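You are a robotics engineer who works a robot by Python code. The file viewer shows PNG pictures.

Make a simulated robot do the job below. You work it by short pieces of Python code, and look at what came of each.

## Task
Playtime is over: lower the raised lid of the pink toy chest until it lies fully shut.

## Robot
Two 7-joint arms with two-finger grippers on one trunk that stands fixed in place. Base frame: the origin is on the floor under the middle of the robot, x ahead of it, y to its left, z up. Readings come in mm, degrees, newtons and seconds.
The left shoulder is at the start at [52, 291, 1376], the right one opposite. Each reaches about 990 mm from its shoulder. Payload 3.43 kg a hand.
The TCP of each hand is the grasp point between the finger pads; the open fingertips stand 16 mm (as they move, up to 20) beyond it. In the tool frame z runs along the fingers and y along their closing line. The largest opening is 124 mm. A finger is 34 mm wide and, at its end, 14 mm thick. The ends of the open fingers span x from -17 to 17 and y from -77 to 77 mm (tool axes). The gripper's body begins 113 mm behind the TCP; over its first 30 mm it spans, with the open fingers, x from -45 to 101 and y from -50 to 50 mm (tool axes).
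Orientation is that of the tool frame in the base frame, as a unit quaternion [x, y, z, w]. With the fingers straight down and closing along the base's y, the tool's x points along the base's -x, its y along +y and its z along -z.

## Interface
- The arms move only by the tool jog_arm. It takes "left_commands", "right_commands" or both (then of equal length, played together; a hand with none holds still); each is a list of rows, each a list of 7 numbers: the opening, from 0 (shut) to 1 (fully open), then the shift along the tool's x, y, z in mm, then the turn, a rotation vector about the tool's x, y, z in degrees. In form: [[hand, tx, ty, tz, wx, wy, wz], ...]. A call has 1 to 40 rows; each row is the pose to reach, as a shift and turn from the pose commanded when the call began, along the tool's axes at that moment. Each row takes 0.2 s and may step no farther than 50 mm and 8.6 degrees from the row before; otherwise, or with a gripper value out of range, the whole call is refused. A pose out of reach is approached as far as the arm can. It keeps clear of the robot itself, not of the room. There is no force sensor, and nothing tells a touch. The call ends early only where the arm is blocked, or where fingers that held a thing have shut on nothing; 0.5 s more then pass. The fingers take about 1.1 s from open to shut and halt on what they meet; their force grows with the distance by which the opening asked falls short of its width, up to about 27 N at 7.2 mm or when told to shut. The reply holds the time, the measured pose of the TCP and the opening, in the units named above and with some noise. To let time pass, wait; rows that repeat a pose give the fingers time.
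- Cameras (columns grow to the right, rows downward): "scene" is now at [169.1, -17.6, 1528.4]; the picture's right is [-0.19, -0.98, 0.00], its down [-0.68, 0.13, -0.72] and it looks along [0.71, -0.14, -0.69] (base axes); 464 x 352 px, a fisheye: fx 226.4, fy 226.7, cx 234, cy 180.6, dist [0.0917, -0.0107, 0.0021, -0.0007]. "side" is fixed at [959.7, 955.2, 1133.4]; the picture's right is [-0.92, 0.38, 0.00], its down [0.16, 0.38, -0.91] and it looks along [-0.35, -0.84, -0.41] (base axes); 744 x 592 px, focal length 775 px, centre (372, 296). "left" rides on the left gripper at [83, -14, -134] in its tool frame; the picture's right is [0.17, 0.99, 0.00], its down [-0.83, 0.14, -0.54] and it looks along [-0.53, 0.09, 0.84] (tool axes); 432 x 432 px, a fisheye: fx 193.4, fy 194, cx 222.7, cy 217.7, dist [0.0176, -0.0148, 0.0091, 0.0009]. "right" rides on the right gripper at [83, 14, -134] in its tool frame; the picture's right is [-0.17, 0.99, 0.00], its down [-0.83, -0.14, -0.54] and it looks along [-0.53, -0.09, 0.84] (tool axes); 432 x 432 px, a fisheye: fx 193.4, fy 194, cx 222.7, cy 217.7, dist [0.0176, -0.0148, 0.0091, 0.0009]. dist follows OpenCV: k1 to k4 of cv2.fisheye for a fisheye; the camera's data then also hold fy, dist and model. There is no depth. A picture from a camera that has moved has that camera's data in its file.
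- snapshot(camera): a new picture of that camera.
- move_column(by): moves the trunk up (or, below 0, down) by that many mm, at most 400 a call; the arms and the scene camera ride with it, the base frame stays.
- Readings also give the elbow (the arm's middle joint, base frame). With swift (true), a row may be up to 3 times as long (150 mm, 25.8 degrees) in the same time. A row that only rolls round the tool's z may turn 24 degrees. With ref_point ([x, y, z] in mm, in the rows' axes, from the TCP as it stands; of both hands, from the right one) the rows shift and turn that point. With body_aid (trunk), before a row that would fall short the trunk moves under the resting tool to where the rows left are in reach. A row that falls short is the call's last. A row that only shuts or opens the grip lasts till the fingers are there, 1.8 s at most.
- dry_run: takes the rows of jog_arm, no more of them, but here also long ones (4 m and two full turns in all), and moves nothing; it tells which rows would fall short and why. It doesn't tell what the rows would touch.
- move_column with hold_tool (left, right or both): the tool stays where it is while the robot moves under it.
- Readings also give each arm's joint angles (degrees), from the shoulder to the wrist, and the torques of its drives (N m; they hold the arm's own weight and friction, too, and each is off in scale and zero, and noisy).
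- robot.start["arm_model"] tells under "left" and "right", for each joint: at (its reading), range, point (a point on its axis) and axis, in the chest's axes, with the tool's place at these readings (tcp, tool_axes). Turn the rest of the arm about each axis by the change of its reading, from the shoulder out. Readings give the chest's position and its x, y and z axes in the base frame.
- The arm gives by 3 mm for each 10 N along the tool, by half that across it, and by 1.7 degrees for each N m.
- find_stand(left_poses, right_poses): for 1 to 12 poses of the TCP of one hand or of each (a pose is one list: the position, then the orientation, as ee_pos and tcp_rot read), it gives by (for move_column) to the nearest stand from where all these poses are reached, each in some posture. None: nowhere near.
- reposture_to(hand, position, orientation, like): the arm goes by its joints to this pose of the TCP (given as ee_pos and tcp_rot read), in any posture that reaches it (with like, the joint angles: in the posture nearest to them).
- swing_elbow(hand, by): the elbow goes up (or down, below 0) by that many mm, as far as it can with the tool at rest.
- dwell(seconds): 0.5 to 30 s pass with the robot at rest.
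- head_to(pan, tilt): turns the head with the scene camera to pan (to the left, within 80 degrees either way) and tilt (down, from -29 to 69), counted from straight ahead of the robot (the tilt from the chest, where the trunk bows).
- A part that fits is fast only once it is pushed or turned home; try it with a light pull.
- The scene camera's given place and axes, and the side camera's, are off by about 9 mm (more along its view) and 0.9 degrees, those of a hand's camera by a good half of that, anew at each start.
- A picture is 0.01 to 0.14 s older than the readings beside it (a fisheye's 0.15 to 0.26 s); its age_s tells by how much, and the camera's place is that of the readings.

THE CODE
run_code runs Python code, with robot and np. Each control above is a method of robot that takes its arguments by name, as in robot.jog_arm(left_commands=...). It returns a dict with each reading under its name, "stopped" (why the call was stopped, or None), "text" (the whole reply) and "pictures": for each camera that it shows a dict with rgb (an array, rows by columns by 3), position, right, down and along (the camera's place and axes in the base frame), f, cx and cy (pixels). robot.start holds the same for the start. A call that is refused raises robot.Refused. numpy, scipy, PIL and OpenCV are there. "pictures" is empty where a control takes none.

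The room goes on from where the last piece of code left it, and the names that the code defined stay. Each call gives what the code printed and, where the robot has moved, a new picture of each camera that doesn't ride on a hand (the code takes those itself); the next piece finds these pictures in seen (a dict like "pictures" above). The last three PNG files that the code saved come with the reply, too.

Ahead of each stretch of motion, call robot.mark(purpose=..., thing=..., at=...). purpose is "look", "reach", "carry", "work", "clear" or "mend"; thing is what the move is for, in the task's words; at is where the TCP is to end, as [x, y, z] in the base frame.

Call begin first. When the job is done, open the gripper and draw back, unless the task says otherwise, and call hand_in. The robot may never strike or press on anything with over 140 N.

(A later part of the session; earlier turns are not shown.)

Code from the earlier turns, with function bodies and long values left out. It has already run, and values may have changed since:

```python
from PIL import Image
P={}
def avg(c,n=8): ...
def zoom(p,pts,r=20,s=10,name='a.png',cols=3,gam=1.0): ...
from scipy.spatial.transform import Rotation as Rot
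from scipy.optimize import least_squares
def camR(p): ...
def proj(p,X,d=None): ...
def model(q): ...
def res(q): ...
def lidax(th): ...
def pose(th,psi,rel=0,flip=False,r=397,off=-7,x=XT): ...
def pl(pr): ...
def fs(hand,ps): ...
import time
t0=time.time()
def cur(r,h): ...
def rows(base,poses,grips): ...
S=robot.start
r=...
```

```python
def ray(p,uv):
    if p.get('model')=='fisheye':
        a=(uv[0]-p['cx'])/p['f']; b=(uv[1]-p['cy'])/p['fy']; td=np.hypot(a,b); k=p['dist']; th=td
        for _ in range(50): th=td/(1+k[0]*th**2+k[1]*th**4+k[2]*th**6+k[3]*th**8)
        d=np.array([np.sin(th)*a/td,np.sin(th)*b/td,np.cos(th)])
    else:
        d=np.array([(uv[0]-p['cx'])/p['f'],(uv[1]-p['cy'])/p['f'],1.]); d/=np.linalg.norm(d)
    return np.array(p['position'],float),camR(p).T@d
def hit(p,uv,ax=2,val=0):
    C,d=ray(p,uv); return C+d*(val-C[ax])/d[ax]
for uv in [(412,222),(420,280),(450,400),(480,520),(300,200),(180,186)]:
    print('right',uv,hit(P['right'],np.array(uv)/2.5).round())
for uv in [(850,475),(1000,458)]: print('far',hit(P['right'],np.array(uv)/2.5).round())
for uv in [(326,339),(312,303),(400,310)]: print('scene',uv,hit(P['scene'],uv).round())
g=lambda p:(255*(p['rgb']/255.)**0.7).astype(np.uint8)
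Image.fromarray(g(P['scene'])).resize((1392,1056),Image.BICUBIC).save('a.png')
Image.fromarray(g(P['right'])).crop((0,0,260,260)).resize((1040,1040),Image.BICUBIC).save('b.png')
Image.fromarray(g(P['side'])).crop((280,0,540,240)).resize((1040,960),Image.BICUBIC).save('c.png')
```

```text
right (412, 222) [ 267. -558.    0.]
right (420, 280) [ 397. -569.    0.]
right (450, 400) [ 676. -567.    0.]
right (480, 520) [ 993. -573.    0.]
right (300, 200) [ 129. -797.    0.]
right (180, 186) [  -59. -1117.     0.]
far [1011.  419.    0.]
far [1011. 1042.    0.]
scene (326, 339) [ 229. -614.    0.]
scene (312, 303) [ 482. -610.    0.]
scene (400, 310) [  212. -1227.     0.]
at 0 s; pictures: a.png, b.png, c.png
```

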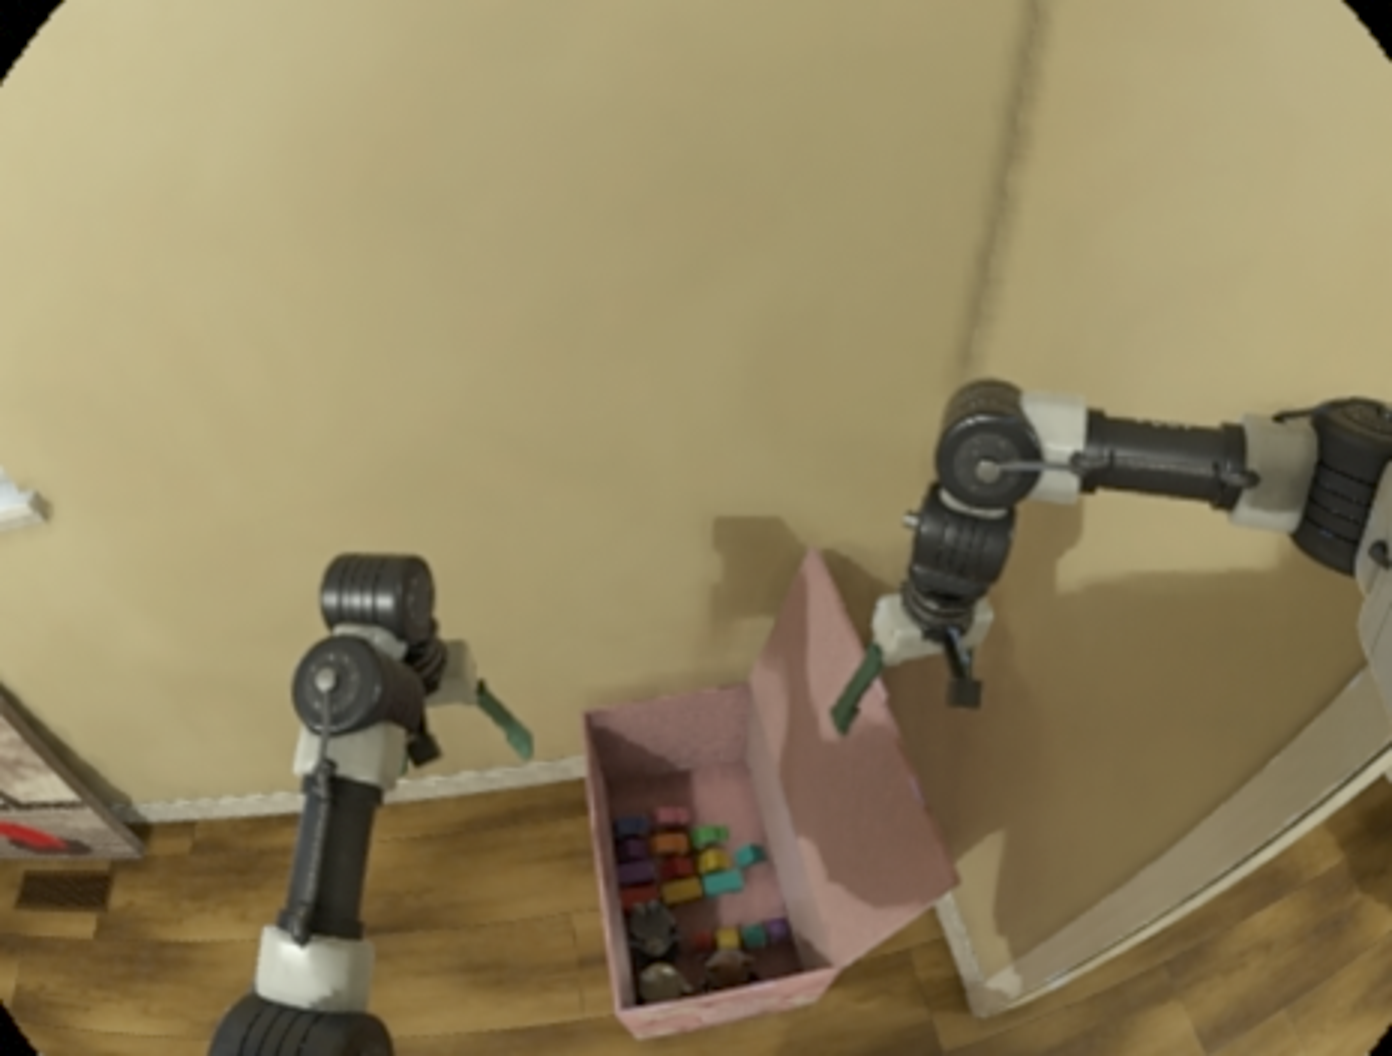

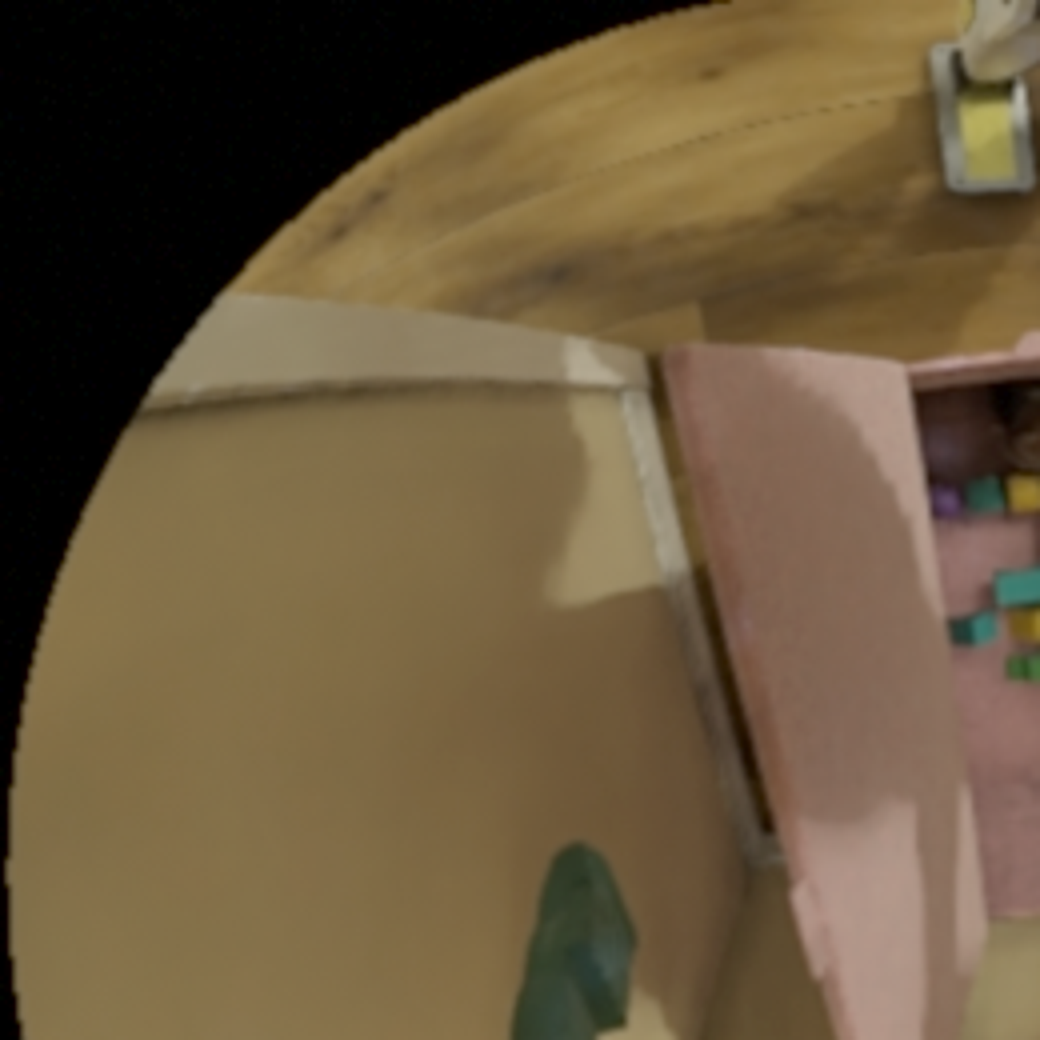

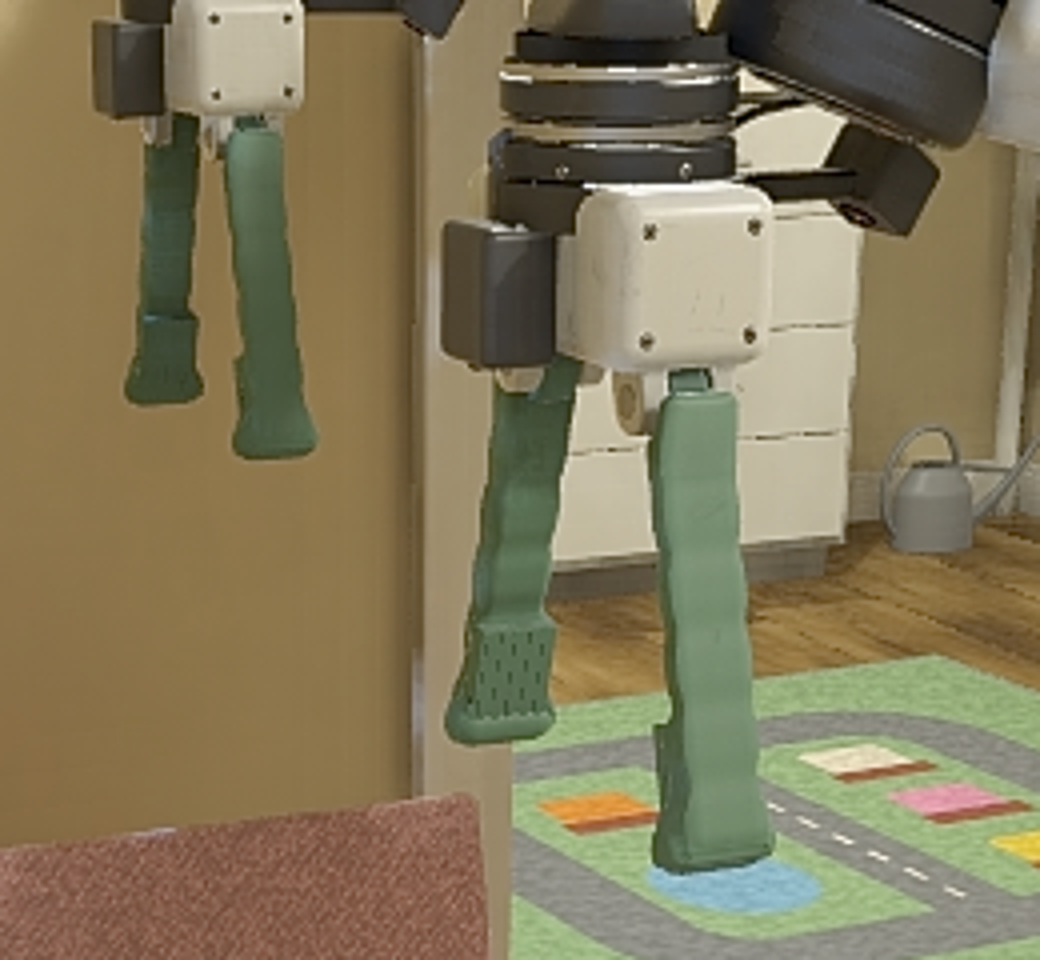

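```python
AM=robot.start['arm_model']
def chest(r): return np.array(r['chest position'],float),np.array(r['chest axes'],float).T
def fk(h,qq,ch):
    m=AM[h]; R=np.eye(3); t=np.zeros(3); pts=[]
    for i in range(7):
        p=np.array(m['point'][i]); a=np.array(m['axis'][i]); a/=np.linalg.norm(a)
        pts.append(R@p+t)
        Ri=Rot.from_rotvec(a*np.radians(qq[i]-m['at'][i])).as_matrix()
        t=t+R@(p-Ri@p); R=R@Ri
    tcp=R@np.array(m['tcp'])+t; T=R@np.array(m['tool_axes']).T
    c,A=ch
    return A@tcp+c,Rot.from_matrix(A@T),np.array(pts)@A.T+c
def ik(h,pr,ch,q0,w=0.02):
    rg=np.array(AM[h]['range']); q0=np.array(q0,float)
    def f(qq):
        p,R,_=fk(h,qq,ch); return np.r_[p-pr[0],5*(R*pr[1].inv()).as_rotvec(degrees=True),w*(qq-q0)]
    s=least_squares(f,np.clip(q0,rg[:,0]+1.1,rg[:,1]-1.1),bounds=(rg[:,0]+1,rg[:,1]-1)); return s.x,np.linalg.norm(s.fun[:6])
ch0=chest(S); qR=np.array(S['right_joint angles']); qL=np.array(S['left_joint angles'])
np.set_printoptions(suppress=True,linewidth=170)
print(fk('right',qR,ch0)[0].round(),fk('right',qR,ch0)[2].round())
XR,PSR=420,15
gR=pose(105.5,PSR,x=XR,r=352,off=-10)
preR=(gR[0]-75*gR[1].apply([0,0,1]),gR[1]); print(gR[0],preR[0])
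hiR=(preR[0]+[0,0,150],preR[1])
for seed in [[10,15,0,110,0,-90,0],[30,25,-20,110,-20,-80,30],[60,30,-50,110,-50,-60,80]]:
    qt,e=ik('right',hiR,ch0,seed); print('target',qt.round(),round(e,2))
    for s_ in np.linspace(0,1,9):
        p,R,pts=fk('right',qR+(qt-qR)*s_,ch0); print('  ',p.round(),R.apply([0,0,1]).round(2),'elb',pts[3].round(),'wr',pts[5].round())
```

```text
[ 512. -294.  921.] [[  51. -216. 1375.]
 [  51. -291. 1375.]
 [ 138. -365. 1357.]
 [ 359. -514. 1307.]
 [ 525. -302. 1245.]
 [ 513. -294. 1166.]
 [ 513. -294. 1111.]]
[ 420.         -363.43160385  680.87030329] [ 400.58857162 -382.79153754  750.67996892]
target [  29.  -21.   46.  124.    0. -114.  -44.] 4.34
   [ 512. -294.  921.] [-0. -0. -1.] elb [ 359. -514. 1307.] wr [ 513. -294. 1166.]
   [ 580. -117.  979.] [ 0.29  0.31 -0.91] elb [ 374. -471. 1262.] wr [ 509. -193. 1201.]
   [ 627.    5. 1093.] [ 0.52  0.54 -0.66] elb [ 375. -427. 1213.] wr [ 499. -128. 1255.]
   [ 670.   29. 1216.] [ 0.72  0.58 -0.39] elb [ 362. -383. 1164.] wr [ 494. -112. 1311.]
   [ 711.  -43. 1288.] [ 0.88  0.42 -0.25] elb [ 336. -340. 1119.] wr [ 497. -144. 1349.]
   [ 727. -171. 1268.] [ 0.93  0.17 -0.33] elb [ 298. -298. 1078.] wr [ 500. -214. 1349.]
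   [ 686. -298. 1161.] [ 0.82  0.02 -0.58] elb [ 249. -257. 1045.] wr [ 486. -302. 1303.]
   [ 572. -375. 1017.] [ 0.56  0.04 -0.83] elb [ 193. -215. 1024.] wr [ 435. -385. 1220.]
   [ 401. -382.  898.] [ 0.27  0.25 -0.93] elb [ 131. -173. 1016.] wr [ 336. -443. 1126.]
target [  29.  -21.   46.  124.    0. -114.  -44.] 4.34
   [ 512. -294.  921.] [-0. -0. -1.] elb [ 359. -514. 1307.] wr [ 513. -294. 1166.]
   [ 580. -117.  979.] [ 0.29  0.31 -0.91] elb [ 374. -471. 1262.] wr [ 510. -193. 1201.]
   [ 627.    5. 1093.] [ 0.52  0.54 -0.66] elb [ 375. -427. 1213.] wr [ 499. -128. 1255.]
   [ 670.   30. 1217.] [ 0.72  0.58 -0.39] elb [ 362. -383. 1165.] wr [ 494. -112. 1311.]
   [ 711.  -43. 1289.] [ 0.88  0.42 -0.25] elb [ 336. -340. 1119.] wr [ 497. -145. 1350.]
   [ 727. -172. 1269.] [ 0.93  0.18 -0.33] elb [ 298. -298. 1078.] wr [ 500. -214. 1350.]
   [ 686. -299. 1162.] [ 0.82  0.02 -0.58] elb [ 250. -256. 1046.] wr [ 486. -302. 1304.]
   [ 572. -375. 1017.] [ 0.56  0.04 -0.83] elb [ 193. -215. 1024.] wr [ 436. -386. 1221.]
   [ 401. -382.  898.] [ 0.27  0.25 -0.93] elb [ 131. -172. 1017.] wr [ 336. -443. 1126.]
target [ 44.  74. -50. 122. -53. -21. 122.] 0.01
   [ 512. -294.  921.] [-0. -0. -1.] elb [ 359. -514. 1307.] wr [ 513. -294. 1166.]
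   [ 491. -287.  902.] [-0.   0.1 -1. ] elb [ 333. -537. 1280.] wr [ 491. -310. 1146.]
   [ 472. -285.  890.] [ 0.01  0.18 -0.98] elb [ 304. -559. 1259.] wr [ 469. -329. 1131.]
   [ 456. -291.  882.] [ 0.04  0.24 -0.97] elb [ 273. -579. 1245.] wr [ 447. -349. 1120.]
   [ 442. -302.  879.] [ 0.07  0.28 -0.96] elb [ 240. -598. 1236.] wr [ 424. -370. 1113.]
   [ 430. -318.  879.] [ 0.12  0.3  -0.95] elb [ 207. -615. 1235.] wr [ 401. -391. 1111.]
   [ 419. -338.  883.] [ 0.17  0.3  -0.94] elb [ 176. -631. 1240.] wr [ 379. -411. 1113.]
   [ 409. -360.  890.] [ 0.21  0.28 -0.93] elb [ 147. -644. 1252.] wr [ 357. -430. 1119.]
   [ 401. -383.  901.] [ 0.26  0.26 -0.93] elb [ 123. -655. 1269.] wr [ 337. -446. 1129.]
at 0 s; pictures: none, as the robot has not moved
```

```python
def swivel(h,qq,ch):
    _,_,pts=fk(h,qq,ch); s_,e_,w_=pts[1],pts[3],pts[5]; u=(w_-s_)/np.linalg.norm(w_-s_)
    o=np.array([0,-1. if h=='right' else 1.,0]); o-=u*(o@u); o/=np.linalg.norm(o); up=np.cross(o,u) if h=='right' else np.cross(u,o)
    return np.degrees(np.arctan2((e_-s_)@up,(e_-s_)@o))
def iks(h,pr,ch,q0,sw):
    rg=np.array(AM[h]['range'])
    def f(qq):
        p,R,_=fk(h,qq,ch); return np.r_[p-pr[0],5*(R*pr[1].inv()).as_rotvec(degrees=True),0.1*(swivel(h,qq,ch)-sw)]
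    s=least_squares(f,np.clip(q0,rg[:,0]+1.1,rg[:,1]-1.1),bounds=(rg[:,0]+1,rg[:,1]-1)); return s.x,np.linalg.norm(s.fun[:6])
from scipy.spatial.transform import Slerp
def lerp(a,b,t): return a[0]+(b[0]-a[0])*t, a[1]*Rot.from_rotvec((a[1].inv()*b[1]).as_rotvec()*t)
print(swivel('right',qR,ch0))
for sw in [20,35,50]:
  qq,e=iks('right',cur(S,'right'),ch0,qR,sw); print('SW',sw,qq.round(),fk('right',qq,ch0)[2][3].round())
  for psi,x in [(0,415),(15,420)]:
    gR=pose(105.5,psi,x=x,r=352,off=-10); preR=(gR[0]-75*gR[1].apply([0,0,1]),gR[1])
    path=[lerp(cur(S,'right'),preR,t) for t in [.25,.5,.75,1]]+[gR]+[pose(th,psi,x=x,r=352,off=-10) for th in [95,85,75,68]]
    q1=qq.copy(); print(' psi',psi)
    for p in path:
        q1,e=ik('right',p,ch0,q1); q2,_=iks('right',p,ch0,q1,sw)
        print('   ',q1.round(),round(e,1),'elb',fk('right',q1,ch0)[2][3].round(),round(swivel('right',q1,ch0)),' const-sw elb',fk('right',q2,ch0)[2][3].round())
```

```text
16.412025463670837
SW 20 [ 101.   40. -101.   98.  -75.   -9.  148.] [ 363. -512. 1322.]
 psi 0
    [  96.   46. -102.   99.  -67.  -10.  142.] 0.0 elb [ 333. -544. 1300.] 18  const-sw elb [ 336. -543. 1308.]
    [  91.   51. -103.   99.  -58.  -10.  134.] 0.0 elb [ 302. -570. 1282.] 17  const-sw elb [ 309. -567. 1295.]
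    [  85.   55. -104.   96.  -49.   -8.  126.] 0.0 elb [ 274. -587. 1265.] 15  const-sw elb [ 286. -583. 1282.]
    [  79.   57. -106.   91.  -41.   -3.  119.] 0.0 elb [ 251. -597. 1249.] 14  const-sw elb [ 267. -592. 1266.]
    [  73.   49. -107.   80.  -34.   -2.  117.] 0.0 elb [ 268. -559. 1201.] 17  const-sw elb [ 276. -557. 1208.]
    [  75.   40. -107.   86.  -44.  -19.  130.] 0.0 elb [ 307. -514. 1191.] 21  const-sw elb [ 304. -515. 1188.]
    [  76.   26. -108.   82.  -57.  -28.  145.] 0.0 elb [ 346. -432. 1169.] 28  const-sw elb [ 327. -440. 1150.]
    [  74.    9. -108.   68.  -69.  -31.  154.] 0.0 elb [ 359. -321. 1144.] 36  const-sw elb [ 329. -335. 1111.]
    [  71.   -5. -110.   48.  -73.  -30.  153.] 0.0 elb [ 342. -227. 1129.] 47  const-sw elb [ 311. -249. 1092.]
 psi 15
    [  95.   48. -102.  103.  -65.  -15.  143.] 0.0 elb [ 323. -555. 1299.] 17  const-sw elb [ 328. -553. 1310.]
    [  89.   55. -104.  106.  -51.  -20.  135.] 0.0 elb [ 278. -589. 1280.] 15  const-sw elb [ 291. -584. 1300.]
    [  81.   61. -106.  106.  -35.  -21.  124.] 0.0 elb [ 235. -613. 1266.] 12  const-sw elb [ 260. -605. 1291.]
    [  73.   64. -109.  102.  -18.  -17.  113.] 0.0 elb [ 201. -625. 1251.] 11  const-sw elb [ 236. -615. 1275.]
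    [  68.   54. -109.   89.  -14.  -14.  113.] 0.0 elb [ 231. -585. 1200.] 13  const-sw elb [ 253. -578. 1214.]
    [  70.   46. -108.   95.  -25.  -35.  122.] 0.0 elb [ 269. -544. 1182.] 17  const-sw elb [ 281. -540. 1189.]
    [  69.   32. -104.   92.  -44.  -49.  136.] 0.0 elb [ 305. -469. 1145.] 20  const-sw elb [ 305. -469. 1145.]
    [ 65.  16. -98.  78. -64. -58. 147.] 0.0 elb [ 317. -364. 1105.] 23  const-sw elb [ 310. -368. 1099.]
    [ 62.   3. -97.  62. -69. -61. 148.] 0.0 elb [ 310. -281. 1088.] 27  const-sw elb [ 297. -289. 1078.]
SW 35 [ 114.   36. -122.  100.  -61.   -2.  153.] [ 380. -494. 1382.]
 psi 0
    [ 109.   42. -123.  101.  -54.   -4.  147.] 0.0 elb [ 356. -527. 1356.] 32  const-sw elb [ 361. -522. 1365.]
    [ 104.   47. -125.  100.  -46.   -5.  140.] 0.0 elb [ 331. -553. 1331.] 30  const-sw elb [ 342. -544. 1348.]
    [  99.   51. -127.   97.  -38.   -3.  133.] 0.0 elb [ 307. -572. 1307.] 28  const-sw elb [ 326. -559. 1328.]
    [  93.   53. -128.   92.  -29.    1.  126.] 0.0 elb [ 286. -584. 1284.] 27  const-sw elb [ 311. -568. 1304.]
    [  83.   45. -127.   81.  -23.    2.  126.] 0.0 elb [ 303. -545. 1229.] 30  const-sw elb [ 317. -536. 1239.]
    [  86.   35. -126.   87.  -35.  -14.  139.] 0.0 elb [ 345. -493. 1226.] 35  const-sw elb [ 344. -493. 1225.]
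    [  85.   21. -125.   84.  -49.  -21.  154.] 0.0 elb [ 379. -407. 1206.] 43  const-sw elb [ 363. -421. 1188.]
    [  81.    5. -124.   70.  -62.  -20.  163.] 0.0 elb [ 383. -296. 1177.] 52  const-sw elb [ 357. -322. 1142.]
    [  76.   -9. -126.   51.  -68.  -17.  162.] 0.0 elb [ 356. -208. 1153.] 62  const-sw elb [ 329. -239. 1112.]
 psi 15
    [ 109.   44. -124.  105.  -52.  -10.  149.] 0.0 elb [ 348. -537. 1355.] 31  const-sw elb [ 355. -530. 1368.]
    [ 103.   51. -126.  107.  -40.  -16.  140.] 0.0 elb [ 311. -573. 1327.] 27  const-sw elb [ 331. -557. 1353.]
    [  96.   57. -129.  106.  -26.  -18.  130.] 0.0 elb [ 272. -599. 1302.] 24  const-sw elb [ 310. -575. 1333.]
    [  88.   60. -131.  103.  -10.  -16.  119.] 0.0 elb [ 240. -613. 1277.] 21  const-sw elb [ 274. -596. 1296.]
    [  79.   50. -129.   89.   -5.  -13.  122.] 0.0 elb [ 271. -570. 1224.] 25  const-sw elb [ 302. -551. 1239.]
    [  81.   41. -127.   95.  -19.  -33.  132.] 0.0 elb [ 314. -523. 1212.] 30  const-sw elb [ 329. -512. 1223.]
    [  79.   27. -121.   92.  -41.  -44.  148.] 0.0 elb [ 349. -442. 1181.] 35  const-sw elb [ 348. -443. 1180.]
    [  74.   11. -116.   79.  -62.  -47.  160.] 0.0 elb [ 357. -335. 1143.] 41  const-sw elb [ 345. -346. 1130.]
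    [  70.   -1. -115.   62.  -69.  -47.  161.] 0.0 elb [ 339. -252. 1121.] 47  const-sw elb [ 323. -270. 1102.]
SW 50 [ 124.   29. -140.  102.  -45.    4.  159.] [ 394. -458. 1437.]
 psi 0
    [ 120.   34. -142.  103.  -39.    1.  154.] 0.0 elb [ 380. -492. 1407.] 47  const-sw elb [ 384. -482. 1416.]
    [ 115.   39. -145.  101.  -32.   -1.  147.] 0.0 elb [ 362. -521. 1376.] 44  const-sw elb [ 364. -517. 1379.]
    [ 109.   44. -146.   98.  -25.   -0.  140.] 0.0 elb [ 342. -544. 1345.] 41  const-sw elb [ 342. -544. 1345.]
    [ 102.   47. -146.   93.  -18.    3.  134.] 0.0 elb [ 320. -561. 1311.] 38  const-sw elb [ 320. -561. 1311.]
    [  90.   40. -143.   82.  -12.    4.  135.] 0.0 elb [ 333. -523. 1250.] 41  const-sw elb [ 339. -518. 1252.]
    [  93.   30. -142.   88.  -26.  -10.  148.] 0.0 elb [ 374. -464. 1252.] 47  const-sw elb [ 380. -456. 1257.]
    [  91.   16. -139.   85.  -41.  -15.  162.] 0.0 elb [ 402. -375. 1235.] 55  const-sw elb [ 393. -389. 1224.]
    [  87.   -0. -137.   72.  -55.  -12.  171.] 0.0 elb [ 397. -269. 1204.] 65  const-sw elb [ 381. -300. 1173.]
    [  80.  -12. -139.   54.  -62.   -6.  170.] 0.0 elb [ 364. -188. 1173.] 75  const-sw elb [ 345. -224. 1134.]
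 psi 15
    [ 120.   36. -143.  106.  -38.   -6.  155.] 0.0 elb [ 374. -501. 1406.] 46  const-sw elb [ 378. -493. 1415.]
    [ 114.   43. -146.  108.  -27.  -13.  147.] 0.0 elb [ 347. -540. 1373.] 41  const-sw elb [ 347. -539. 1373.]
    [ 106.   50. -146.  107.  -16.  -17.  135.] 0.0 elb [ 310. -575. 1333.] 35  const-sw elb [ 310. -575. 1333.]
    [  96.   55. -146.  103.   -2.  -16.  125.] 0.0 elb [ 274. -596. 1296.] 30  const-sw elb [ 274. -596. 1296.]
    [  86.   45. -143.   89.    2.  -13.  128.] 0.0 elb [ 301. -552. 1238.] 35  const-sw elb [ 310. -545. 1242.]
    [  88.   36. -139.   96.  -14.  -31.  139.] 0.0 elb [ 344. -499. 1233.] 40  const-sw elb [ 362. -480. 1244.]
    [  85.   22. -132.   93.  -37.  -40.  156.] 0.0 elb [ 375. -415. 1205.] 46  const-sw elb [ 383. -404. 1213.]
    [  80.    7. -127.   79.  -58.  -40.  168.] 0.0 elb [ 376. -309. 1167.] 53  const-sw elb [ 372. -316. 1162.]
    [  75.   -5. -126.   63.  -67.  -38.  169.] 0.0 elb [ 353. -230. 1142.] 59  const-sw elb [ 343. -246. 1127.]
at 0 s; pictures: none, as the robot has not moved
```

```python
t0=time.time()
pts=[]
for a in [-20,0,20,40,55]:
    d=np.array([np.sin(np.radians(a)),-0.25,-np.cos(np.radians(a))]); d/=np.linalg.norm(d)
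    y=np.array([0,1.,0]); y-=d*(y@d); y/=np.linalg.norm(y); R=Rot.from_matrix(np.c_[np.cross(y,d),y,d])
    o=np.array([200,-291,870.]); lo,hi=750,1200
    for _ in range(8):
        m=(lo+hi)/2; b=fs('right',[(o+m*d,R)])
        if b is None: hi=m
        else: lo=m; bb=b
    print(a,lo,bb); pts.append(o+lo*d)
pts=np.array(pts)
s=least_squares(lambda v:np.linalg.norm(pts-[v[0],-291,v[1]],axis=1)-v[2],[200,870,980]); print(s.x,s.fun)
print(time.time()-t0)
```

```text
-20 959.1796875 -500.0
0 952.1484375 -500.0
20 945.1171875 -500.0
40 938.0859375 -500.0
55 934.5703125 -500.0
[178.50546516 868.11905199 950.56866742] [-0.03204188 -0.00185614  0.1952703  -0.30757061  0.14619833]
5.7909135818481445
at 0 s; pictures: scene, side
```

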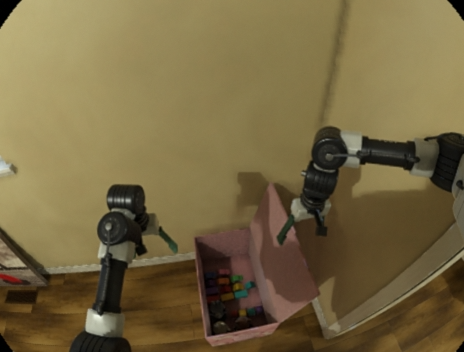

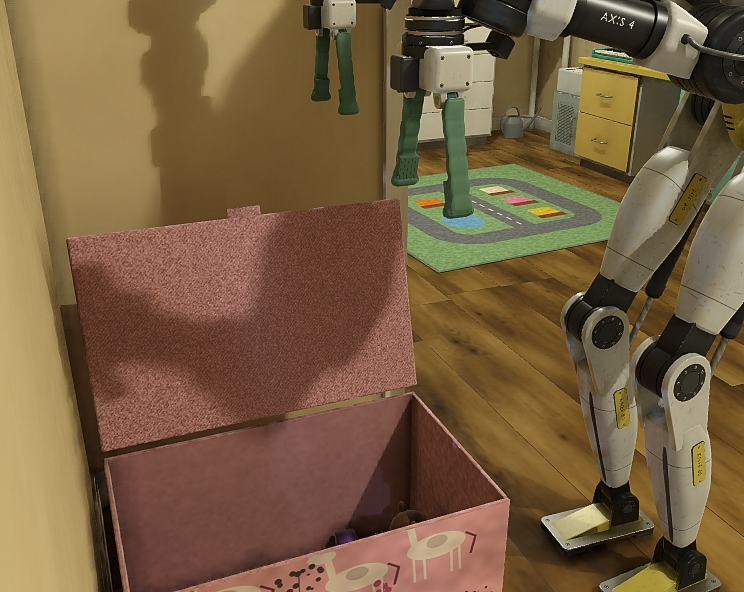

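```python
def chm(by): return np.array([32.6-0.262*by,0,1381.9+by]),Rot.from_euler('y',19.6-0.045*by,degrees=True).as_matrix()
XR,PSR=430,10
def pR(th,r=352,phi=76): return pose(th,PSR,phi-th,x=XR,r=r,off=-10)
preR=pR(105.5,430)
def sim(h,path,q1,by):
    bys=by if hasattr(by,'__len__') else [by]*len(path)
    for p,b in zip(path,bys):
        q1,e=ik(h,p,chm(b),q1); pts=fk(h,q1,chm(b))[2]
        print('  ',b,p[0].round(),q1.round(),round(e,1),'elb',pts[3].round(),'j5',pts[4].round(),'wr',pts[5].round())
    return q1
print('right')
pathR=[lerp(cur(S,'right'),preR,t) for t in [.25,.5,.75,1]]+[pR(th) for th in [105.5,95,85,75,68]]
q1=sim('right',pathR,qR,0)
q1=sim('right',[pR(68)]*2,q1,[-100,-200])
print('left')
def pL(th,r=372,phi=None,psi=30,off=-10): return pose(th,psi,0 if phi is None else phi-th,r=r,off=off)
L0=cur(S,'left'); L1=(L0[0]-[0,0,200],L0[1])
q2=sim('left',[L1]+[lerp(L1,pL(68,440,55),t) for t in [.25,.5,.75,1]]+[pL(68,372,55),pL(55,372,50),pL(45)],qL,-200)
q2=sim('left',[pL(45)]*3,q2,[-300,-400,-500])
q2=sim('left',[pL(t,400) for t in [35,25,15,5,0]]+[pL(0,470)],q2,-500)
print(robot.dry_run(right_commands=rows(cur(S,'right'),pathR,0.5))['text'])
print(robot.find_stand(left_poses=[pl(pL(68,372,55)),pl(pL(40))],right_poses=[pl(pR(68)),pl(pR(68,450))]))
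print(robot.find_stand(left_poses=[pl(pL(68,372,55)),pl(pL(30))],right_poses=[pl(pR(68)),pl(pR(68,450))]))
print(robot.find_stand(left_poses=[pl(pL(68,372,55)),pl(pL(20))],right_poses=[pl(pR(68))]))
```

```text
right
   0 [ 492. -316.  880.] [ 94.  42. -99. 100. -75. -19. 147.] 0.0 elb [ 346. -524. 1288.] j5 [ 500. -310. 1202.] wr [ 481. -301. 1125.]
   0 [ 471. -339.  839.] [  90.   43. -102.  101.  -71.  -27.  146.] 0.0 elb [ 334. -531. 1267.] j5 [ 474. -320. 1157.] wr [ 450. -309. 1081.]
   0 [ 451. -361.  797.] [  86.   44. -105.  101.  -66.  -35.  145.] 0.0 elb [ 321. -536. 1246.] j5 [ 447. -330. 1110.] wr [ 419. -317. 1036.]
   0 [ 430. -384.  756.] [  81.   44. -109.   99.  -59.  -42.  141.] 0.0 elb [ 308. -537. 1224.] j5 [ 418. -342. 1062.] wr [ 387. -326.  990.]
   0 [ 430. -363.  681.] [  75.   37. -112.   86.  -48.  -41.  135.] 0.0 elb [ 313. -497. 1180.] j5 [ 414. -325.  988.] wr [ 387. -305.  915.]
   0 [ 430. -300.  691.] [  75.   30. -109.   86.  -57.  -44.  144.] 0.0 elb [ 331. -455. 1166.] j5 [ 422. -257.  995.] wr [ 387. -241.  925.]
   0 [ 430. -238.  689.] [  73.   22. -107.   82.  -62.  -45.  150.] 0.0 elb [ 343. -405. 1149.] j5 [ 426. -192.  992.] wr [ 387. -180.  923.]
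   0 [ 430. -178.  676.] [  71.   13. -106.   74.  -64.  -45.  152.] 0.0 elb [ 346. -347. 1132.] j5 [ 427. -130.  980.] wr [ 387. -120.  911.]
   0 [ 430. -138.  662.] [  70.    7. -106.   67.  -63.  -44.  150.] 0.0 elb [ 341. -304. 1120.] j5 [425. -91. 966.] wr [387. -79. 896.]
   -100 [ 430. -138.  662.] [  81.   11. -102.   88.  -83.  -44.  171.] 10.1 elb [ 393. -333. 1056.] j5 [439. -78. 958.] wr [394. -85. 892.]
   -200 [ 430. -138.  662.] [  96.   19. -102.  104.  -83.  -32.  171.] 67.1 elb [ 446. -384. 1023.] j5 [ 471. -117.  951.] wr [ 436. -124.  879.]
left
   -200 [565. 176. 696.] [  44.   -4.  -13.   99.   -0. -114.   14.] 9.6 elb [237. 258. 812.] j5 [491. 194. 900.] wr [562. 177. 935.]
   -200 [591. 106. 708.] [  45.  -10.  -14.   99.    2. -107.   16.] 0.0 elb [236. 218. 818.] j5 [489. 155. 913.] wr [559. 142. 948.]
   -200 [617.  36. 720.] [ 43. -16. -14.  97.   4. -96.  17.] 0.0 elb [227. 180. 824.] j5 [481. 115. 913.] wr [553. 104. 946.]
   -200 [643. -35. 731.] [ 42. -22. -14.  94.   4. -83.  18.] 0.0 elb [215. 141. 835.] j5 [474.  74. 908.] wr [549.  63. 935.]
   -200 [ 668. -105.  743.] [ 43. -22. -16.  87. -10. -67.  36.] 0.0 elb [221. 138. 838.] j5 [478.  51. 890.] wr [546.  17. 917.]
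   -200 [ 668. -130.  680.] [ 44. -21. -19.  76.  -6. -56.  35.] 0.0 elb [223. 142. 837.] j5 [476.  29. 842.] wr [546.  -9. 854.]
   -200 [668. -57. 638.] [ 40. -19.  -4.  77. -25. -51.  38.] 0.0 elb [207. 167. 822.] j5 [478. 121. 791.] wr [546.  79. 801.]
   -200 [668.  -9. 595.] [ 41. -15.   6.  69. -37. -43.  40.] 0.0 elb [214. 195. 815.] j5 [481. 187. 742.] wr [546. 141. 745.]
   -300 [668.  -9. 595.] [ 42. -20.   9.  91. -49. -59.  52.] 0.0 elb [213. 161. 717.] j5 [489. 190. 717.] wr [546. 141. 745.]
   -400 [668.  -9. 595.] [ 51. -22.  10. 104. -81. -69.  87.] 0.0 elb [270. 152. 629.] j5 [529. 210. 709.] wr [546. 141. 745.]
   -500 [668.  -9. 595.] [ 80.  14. -32. 118. -83. -48. 152.] 0.0 elb [434. 368. 589.] j5 [565. 212. 776.] wr [546. 141. 745.]
   -500 [668.  54. 560.] [ 63.  21. -18. 119. -68. -35. 130.] 0.0 elb [337. 418. 540.] j5 [539. 307. 694.] wr [546. 228. 682.]
   -500 [668.  88. 499.] [ 50.  21. -11. 110. -57. -19. 112.] 0.0 elb [261. 424. 515.] j5 [516. 354. 597.] wr [546. 280. 589.]
   -500 [668. 110. 433.] [ 45.  20.  -8.  95. -53.  -1.  99.] 0.0 elb [231. 417. 507.] j5 [506. 382. 505.] wr [546. 315. 488.]
   -500 [668. 120. 364.] [ 48.  18. -11.  73. -53.  19.  88.] 0.0 elb [248. 406. 506.] j5 [509. 395. 414.] wr [546. 332. 382.]
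   -500 [668. 121. 329.] [ 53.  18. -16.  58. -53.  32.  82.] 0.0 elb [278. 399. 512.] j5 [517. 395. 371.] wr [546. 333. 329.]
   -500 [668. 191. 329.] [ 55.  24. -17.  53. -57.  39.  82.] 0.0 elb [290. 438. 529.] j5 [521. 461. 379.] wr [546. 403. 329.]
every row is in reach
{'stopped': None, 'text': 'by: None', 'by': None, 'pictures': {}}
{'stopped': None, 'text': 'by: None', 'by': None, 'pictures': {}}
{'stopped': None, 'text': 'by: None', 'by': None, 'pictures': {}}
at 0 s; pictures: scene, side
```

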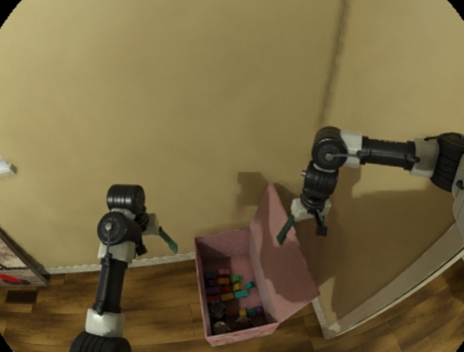

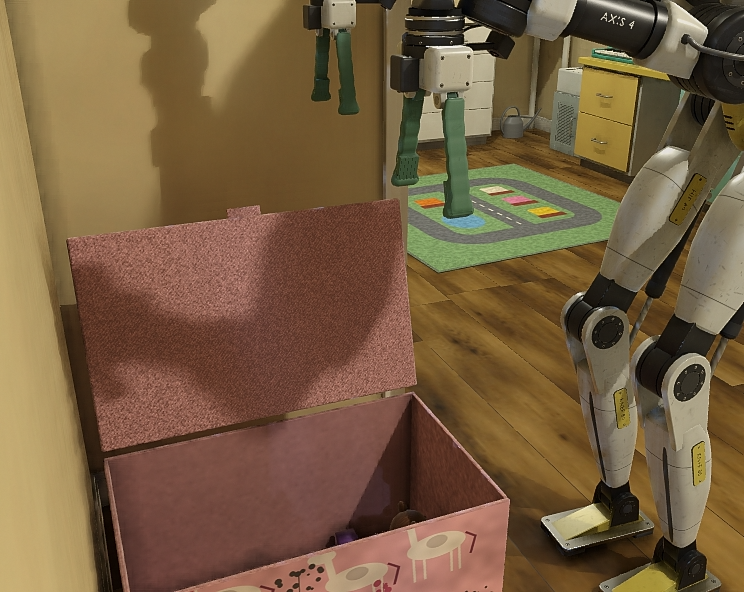

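```python
def simq(h,path,q1,by):
    bys=by if hasattr(by,'__len__') else [by]*len(path); out=[]
    for p,b in zip(path,bys):
        q1,e=ik(h,p,chm(b),q1); out.append((q1,e,fk(h,q1,chm(b))[2]))
    return out
for XR in [430,480]:
  for PSR in [0,10,20]:
    for phi1 in [85,100]:
        preR=pR(105.5,420,72)
        path=[lerp(cur(S,'right'),preR,t) for t in [.33,.66,1]]+[pR(105.5,352,72)]+[pR(105.5-35.5*t,352,72+(phi1-72)*t) for t in [.25,.5,.75,1]]+[pR(70,352,phi1)]*3
        o=simq('right',path,qR,[0]*8+[-100,-150,-200])
        print(XR,PSR,phi1,'min elb y',round(min(a[2][3][1] for a in o)),'| -150:',o[-2][0].round(),round(o[-2][1],1),o[-2][2][3].round(),'| -200:',o[-1][0].round(),round(o[-1][1],1),
          robot.find_stand(left_poses=[pl(pL(70,372,55)),pl(pL(38))],right_poses=[pl(path[-1])])['by'])
for by in [-150,-200]:
  for phi in [45,55]:
    print('left',by,phi)
    L1=(L0[0]+[0,0,by],L0[1])
    q2=sim('left',[L1]+[lerp(L1,pL(70,440,phi),t) for t in [.5,1]]+[pL(70,372,phi),pL(55,372,45),pL(45,372,40),pL(35,372,35)],qL,by)
    q2=sim('left',[pL(35)]*3,q2,[-300,-400,-480])
```

```text
430 0 85 min elb y -512 | -150: [ 89.  20. -97. 100. -83. -29. 171.] 2.7 [ 418. -393. 1047.] | -200: [ 96.  23. -97. 107. -83. -23. 171.] 28.1 None
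430 0 100 min elb y -512 | -150: [ 88.  33. -98. 107. -64. -26. 157.] 0.0 [ 388. -472. 1058.] | -200: [ 94.  34. -96. 116. -70. -24. 166.] 0.0 -200.0
430 10 85 min elb y -520 | -150: [ 83.  23. -94. 106. -83. -44. 171.] 14.7 [ 396. -411. 1021.] | -200: [ 90.  27. -94. 113. -83. -38. 171.] 41.2 -200.0
430 10 100 min elb y -520 | -150: [  87.   34. -102.  114.  -57.  -40.  158.] 0.0 [ 381. -481. 1055.] | -200: [  95.   34. -101.  122.  -67.  -38.  170.] 0.0 -200.0
430 20 85 min elb y -534 | -150: [ 77.  25. -92. 110. -83. -60. 171.] 19.6 [ 369. -424.  992.] | -200: [ 83.  30. -91. 119. -83. -56. 171.] 47.3 -200.0
430 20 100 min elb y -534 | -150: [  87.   35. -108.  118.  -47.  -54.  156.] 0.0 [ 374. -486. 1049.] | -200: [ 85.  35. -95. 126. -71. -55. 171.] 0.1 -300.0
480 0 85 min elb y -505 | -150: [ 92.  18. -98.  92. -80. -25. 164.] 0.0 [ 429. -382. 1064.] | -200: [100.  20. -99. 100. -83. -20. 171.] 5.0 -200.0
480 0 100 min elb y -505 | -150: [ 90.  31. -96.  98. -64. -21. 151.] 0.0 [ 399. -459. 1064.] | -200: [ 96.  32. -94. 107. -70. -20. 159.] 0.0 -300.0
480 10 85 min elb y -514 | -150: [  90.   20. -100.   99.  -79.  -38.  170.] 0.0 [ 422. -392. 1055.] | -200: [ 95.  23. -96. 107. -83. -34. 171.] 20.2 -200.0
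480 10 100 min elb y -514 | -150: [ 89.  33. -99. 106. -57. -34. 153.] 0.0 [ 389. -474. 1062.] | -200: [ 95.  34. -97. 114. -65. -33. 163.] 0.0 -200.0
480 20 85 min elb y -523 | -150: [ 82.  22. -94. 104. -83. -55. 171.] 1.6 [ 395. -402. 1015.] | -200: [ 89.  26. -93. 112. -83. -50. 171.] 29.1 -200.0
480 20 100 min elb y -523 | -150: [  88.   34. -104.  111.  -47.  -48.  151.] 0.0 [ 380. -483. 1056.] | -200: [  95.   35. -102.  120.  -59.  -48.  165.] 0.0 -300.0
left -150 45
   -150 [565. 176. 746.] [  44.   -4.  -13.   96.   -0. -114.   14.] 5.7 elb [237. 255. 868.] j5 [493. 194. 954.] wr [563. 177. 987.]
   -150 [617.  29. 748.] [ 41. -21.  -6.  93.   1. -91.  13.] 0.0 elb [209. 152. 883.] j5 [477. 120. 942.] wr [553. 116. 968.]
   -150 [ 668. -119.  749.] [ 42. -22.  -7.  76. -24. -52.  44.] 0.0 elb [213. 143. 888.] j5 [482.  76. 882.] wr [546.  31. 899.]
   -150 [ 668. -142.  685.] [ 44. -21.  -9.  63. -19. -40.  40.] 0.0 elb [226. 145. 892.] j5 [481.  55. 835.] wr [546.   8. 835.]
   -150 [668. -57. 638.] [ 42. -15.  -2.  62. -29. -37.  41.] 0.0 elb [223. 191. 875.] j5 [483. 141. 792.] wr [546.  93. 788.]
   -150 [668.  -9. 595.] [ 45. -10.   4.  50. -38. -26.  41.] 0.0 elb [243. 227. 874.] j5 [487. 206. 745.] wr [546. 154. 731.]
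   -150 [668.  31. 544.] [ 60.  -1. -13.  15. -40.   6.  47.] 0.1 elb [327. 276. 919.] j5 [511. 261. 712.] wr [546. 205. 666.]
   -300 [668.  31. 544.] [ 44.   3.  -8.  81. -49. -27.  75.] 0.0 elb [229. 307. 699.] j5 [502. 272. 670.] wr [546. 205. 666.]
   -400 [668.  31. 544.] [ 47.   4.  -7. 101. -60. -37.  94.] 0.0 elb [249. 316. 597.] j5 [517. 280. 659.] wr [546. 205. 666.]
   -480 [668.  31. 544.] [ 56.   7.  -8. 113. -72. -41. 115.] 0.0 elb [299. 332. 526.] j5 [535. 285. 663.] wr [546. 205. 666.]
left -150 55
   -150 [565. 176. 746.] [  44.   -4.  -13.   96.   -0. -114.   14.] 5.7 elb [237. 255. 868.] j5 [493. 194. 954.] wr [563. 177. 987.]
   -150 [617.  29. 748.] [ 42. -16. -13.  92.   3. -92.  17.] 0.0 elb [219. 177. 878.] j5 [479. 110. 946.] wr [553.  97. 974.]
   -150 [ 668. -119.  749.] [ 43. -22. -16.  77.  -8. -59.  34.] 0.0 elb [218. 139. 892.] j5 [476.  38. 907.] wr [546.   3. 923.]
   -150 [ 668. -142.  685.] [ 45. -22. -17.  64.  -6. -47.  34.] 0.0 elb [229. 138. 897.] j5 [476.  19. 859.] wr [546. -21. 859.]
   -150 [668. -57. 638.] [ 42. -16.  -1.  62. -29. -38.  40.] 0.0 elb [222. 187. 875.] j5 [482. 140. 792.] wr [546.  93. 788.]
   -150 [668.  -9. 595.] [ 45. -11.   6.  50. -38. -27.  39.] 0.0 elb [242. 224. 875.] j5 [486. 205. 744.] wr [546. 154. 731.]
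   -150 [668.  31. 544.] [ 60.  -1. -13.  15. -40.   6.  47.] 0.1 elb [328. 275. 919.] j5 [511. 261. 712.] wr [546. 205. 666.]
   -300 [668.  31. 544.] [ 43.   3.  -8.  81. -49. -27.  75.] 0.0 elb [229. 306. 698.] j5 [502. 272. 670.] wr [546. 205. 666.]
   -400 [668.  31. 544.] [ 47.   4.  -7. 101. -60. -37.  94.] 0.0 elb [249. 315. 596.] j5 [517. 280. 659.] wr [546. 205. 666.]
   -480 [668.  31. 544.] [ 56.   7.  -8. 113. -73. -41. 115.] 0.0 elb [299. 330. 526.] j5 [535. 285. 663.] wr [546. 205. 666.]
left -200 45
   -200 [565. 176. 696.] [  44.   -4.  -13.   99.   -0. -114.   14.] 9.6 elb [237. 258. 812.] j5 [491. 194. 900.] wr [562. 177. 935.]
   -200 [617.  29. 723.] [ 42. -20.  -8.  98.   3. -95.  13.] 0.0 elb [217. 153. 830.] j5 [479. 119. 912.] wr [553. 116. 943.]
   -200 [ 668. -119.  749.] [ 43. -22. -10.  85. -28. -59.  51.] 0.0 elb [221. 142. 836.] j5 [488.  78. 871.] wr [546.  31. 899.]
   -200 [ 668. -142.  685.] [ 43. -20. -14.  74. -21. -48.  47.] 0.0 elb [223. 149. 834.] j5 [484.  57. 822.] wr [546.   8. 835.]
   -200 [668. -57. 638.] [ 41. -15.  -5.  75. -33. -45.  49.] 0.0 elb [215. 191. 817.] j5 [485. 144. 780.] wr [546.  93. 788.]
   -200 [668.  -9. 595.] [ 42. -10.   2.  66. -42. -35.  49.] 0.0 elb [223. 224. 812.] j5 [487. 208. 732.] wr [546. 154. 731.]
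   -200 [668.  31. 544.] [ 46.  -5.   7.  50. -47. -21.  45.] 0.0 elb [250. 259. 817.] j5 [491. 262. 680.] wr [546. 205. 666.]
   -300 [668.  31. 544.] [ 43.  -8.   8.  79. -57. -36.  63.] 0.0 elb [222. 243. 700.] j5 [495. 267. 657.] wr [546. 205. 666.]
   -400 [668.  31. 544.] [ 46.  -8.   7.  99. -71. -45.  86.] 0.0 elb [244. 242. 597.] j5 [514. 276. 647.] wr [546. 205. 666.]
   -480 [668.  31. 544.] [ 55.  -3.   2. 112. -83. -46. 112.] 0.0 elb [294. 272. 522.] j5 [536. 284. 656.] wr [546. 205. 666.]
left -200 55
   -200 [565. 176. 696.] [  44.   -4.  -13.   99.   -0. -114.   14.] 9.6 elb [237. 258. 812.] j5 [491. 194. 900.] wr [562. 177. 935.]
   -200 [617.  29. 723.] [ 44. -16. -15.  97.   4. -96.  18.] 0.0 elb [229. 178. 825.] j5 [482. 110. 916.] wr [553.  97. 949.]
   -200 [ 668. -119.  749.] [ 44. -22. -19.  86.  -8. -67.  37.] 0.0 elb [227. 137. 841.] j5 [479.  38. 896.] wr [546.   3. 923.]
   -200 [ 668. -142.  685.] [ 44. -21. -21.  75.  -5. -56.  36.] 0.0 elb [228. 140. 840.] j5 [477.  18. 846.] wr [546. -21. 859.]
   -200 [668. -57. 638.] [ 41. -18.  -1.  75. -32. -47.  44.] 0.0 elb [210. 175. 820.] j5 [482. 140. 778.] wr [546.  93. 788.]
   -200 [668.  -9. 595.] [ 42. -13.   7.  66. -42. -37.  45.] 0.0 elb [221. 208. 814.] j5 [484. 205. 730.] wr [546. 154. 731.]
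   -200 [668.  31. 544.] [ 46.  -8.  12.  49. -48. -25.  41.] 0.0 elb [250. 247. 818.] j5 [488. 259. 677.] wr [546. 205. 666.]
   -300 [668.  31. 544.] [ 43. -11.  13.  79. -59. -39.  59.] 0.0 elb [223. 224. 703.] j5 [492. 264. 653.] wr [546. 205. 666.]
   -400 [668.  31. 544.] [ 47. -12.  11.  99. -74. -47.  83.] 0.0 elb [245. 220. 601.] j5 [513. 275. 643.] wr [546. 205. 666.]
   -480 [668.  31. 544.] [ 55.  -3.   2. 112. -83. -46. 112.] 0.0 elb [294. 272. 522.] j5 [536. 284. 656.] wr [546. 205. 666.]
at 0 s; pictures: scene, side
```

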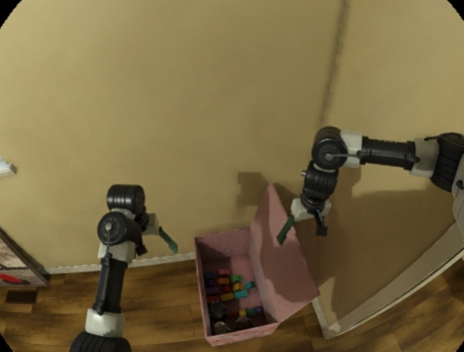

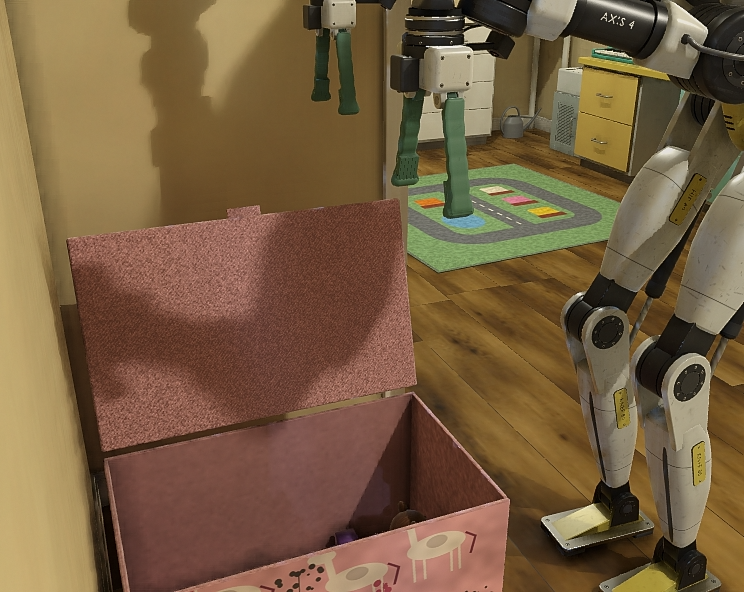

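```python
XR,PSR=435,0
def ease(n): 
    t=np.arange(1,n+1)/n; return 0.5*t+0.5*(3*t**2-2*t**3)
def bez(P_,t):
    P_=[np.array(p,float) for p in P_]
    while len(P_)>1: P_=[a+(b-a)*t for a,b in zip(P_[:-1],P_[1:])]
    return P_[0]
cmd={'right':cur(S,'right'),'left':cur(S,'left')}
def show(r):
    print('stopped',r['stopped'],'t',r['time_s'])
    for h in ['left','right']:
        if h+'_ee_pos' in r: print(h,r[h+'_ee_pos'],r[h+'_tcp_rot'],'w',r[h+'_gripper_width'],'\n   q',r[h+'_joint angles'],'elb',r[h+'_elbow'],'\n   tq',r[h+'_joint torques'])
    print(r.get('chest position'),r.get('chest axes'),r.get('trunk travel left (down, up)'))
def go(right=None,left=None,dry=False):
    global last
    kw={}
    for h,a in [('right',right),('left',left)]:
        if a is not None: kw[h+'_commands']=rows(cmd[h],a[0],a[1])
    t=robot.dry_run(**kw)['text']; print('dry:',t)
    if dry or 'every row' not in t: return None
    r=robot.jog_arm(**kw); last=r
    for h,a in [('right',right),('left',left)]:
        if a is not None:
            cmd[h]=a[0][-1] if r['stopped'] is None else cur(r,h)
            c=cur(r,h); print(h,'err',(c[0]-a[0][-1][0]).round(1),(c[1]*a[0][-1][1].inv()).as_rotvec(degrees=True).round(2))
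    show(r); return r
gR=pR(105.5,350,72); R0=cmd['right']
ts=ease(9)
path=[(bez([R0[0],[470,-345,790],gR[0]],t),lerp(R0,gR,min(1,t*1.4))[1]) for t in ts]
q1=qR
worst=0
for p in path:
    q1,e=ik('right',p,ch0,q1); q0_,_=iks('right',p,ch0,q1,0); ey=fk('right',q0_,ch0)[2][3][1]; worst=min(worst,ey)
    print(p[0].round(),fk('right',q1,ch0)[2][3].round(),round(ey))
if worst>-522:
    robot.mark(purpose='reach',thing='raised lid of the pink toy chest',at=[float(v) for v in gR[0]])
    r=go(right=(path,[1-0.3*min(1,t*1.5) for t in ts]))
    P2={c:avg(c,5) for c in ['right','side']}
    Image.fromarray(g(P2['right'])).resize((1080,1080),Image.BICUBIC).save('a.png')
```

```text
[ 507. -300.  903.] [ 359. -512. 1299.] -513
[ 498. -310.  876.] [ 359. -507. 1286.] -509
[ 488. -321.  845.] [ 359. -500. 1270.] -503
[ 477. -332.  812.] [ 359. -489. 1252.] -494
[ 467. -341.  778.] [ 359. -476. 1232.] -483
[ 456. -349.  747.] [ 358. -459. 1212.] -469
[ 447. -356.  718.] [ 352. -456. 1197.] -467
[ 440. -360.  695.] [ 346. -452. 1185.] -466
[ 435. -363.  679.] [ 342. -449. 1176.] -465
dry: every row is in reach
right err [ 1.5 -1.6  0.2] [-0.19  0.13  0.1 ]
stopped None t 2.2
left [565.0, 176.1, 896.3] [-0.001, 1.0, 0.0, 0.0] w 124.1 
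   q [42.7, -5.3, -11.0, 88.4, -1.3, -112.1, 13.4] elb [230.8, 251.9, 1039.4] 
   tq [19.09, -5.43, -0.1, 10.56, 0.1, -0.04, -0.02]
right [436.5, -364.5, 679.1] [-0.001, 0.987, -0.158, -0.001] w 86.8 
   q [79.8, 27.2, -117.4, 74.4, -58.6, -27.0, 142.8] elb [350.9, -439.2, 1186.6] 
   tq [20.85, 2.17, 6.6, 1.05, -0.26, -0.19, 0.22]
[32.5, -0.1, 1382.2] [[0.9424, 0.0001, -0.3346], [0.0, 1.0, 0.0001], [0.3346, -0.0001, 0.9424]] [-524.0, 67.0]
at 2 s; pictures: scene, side, a.png
```

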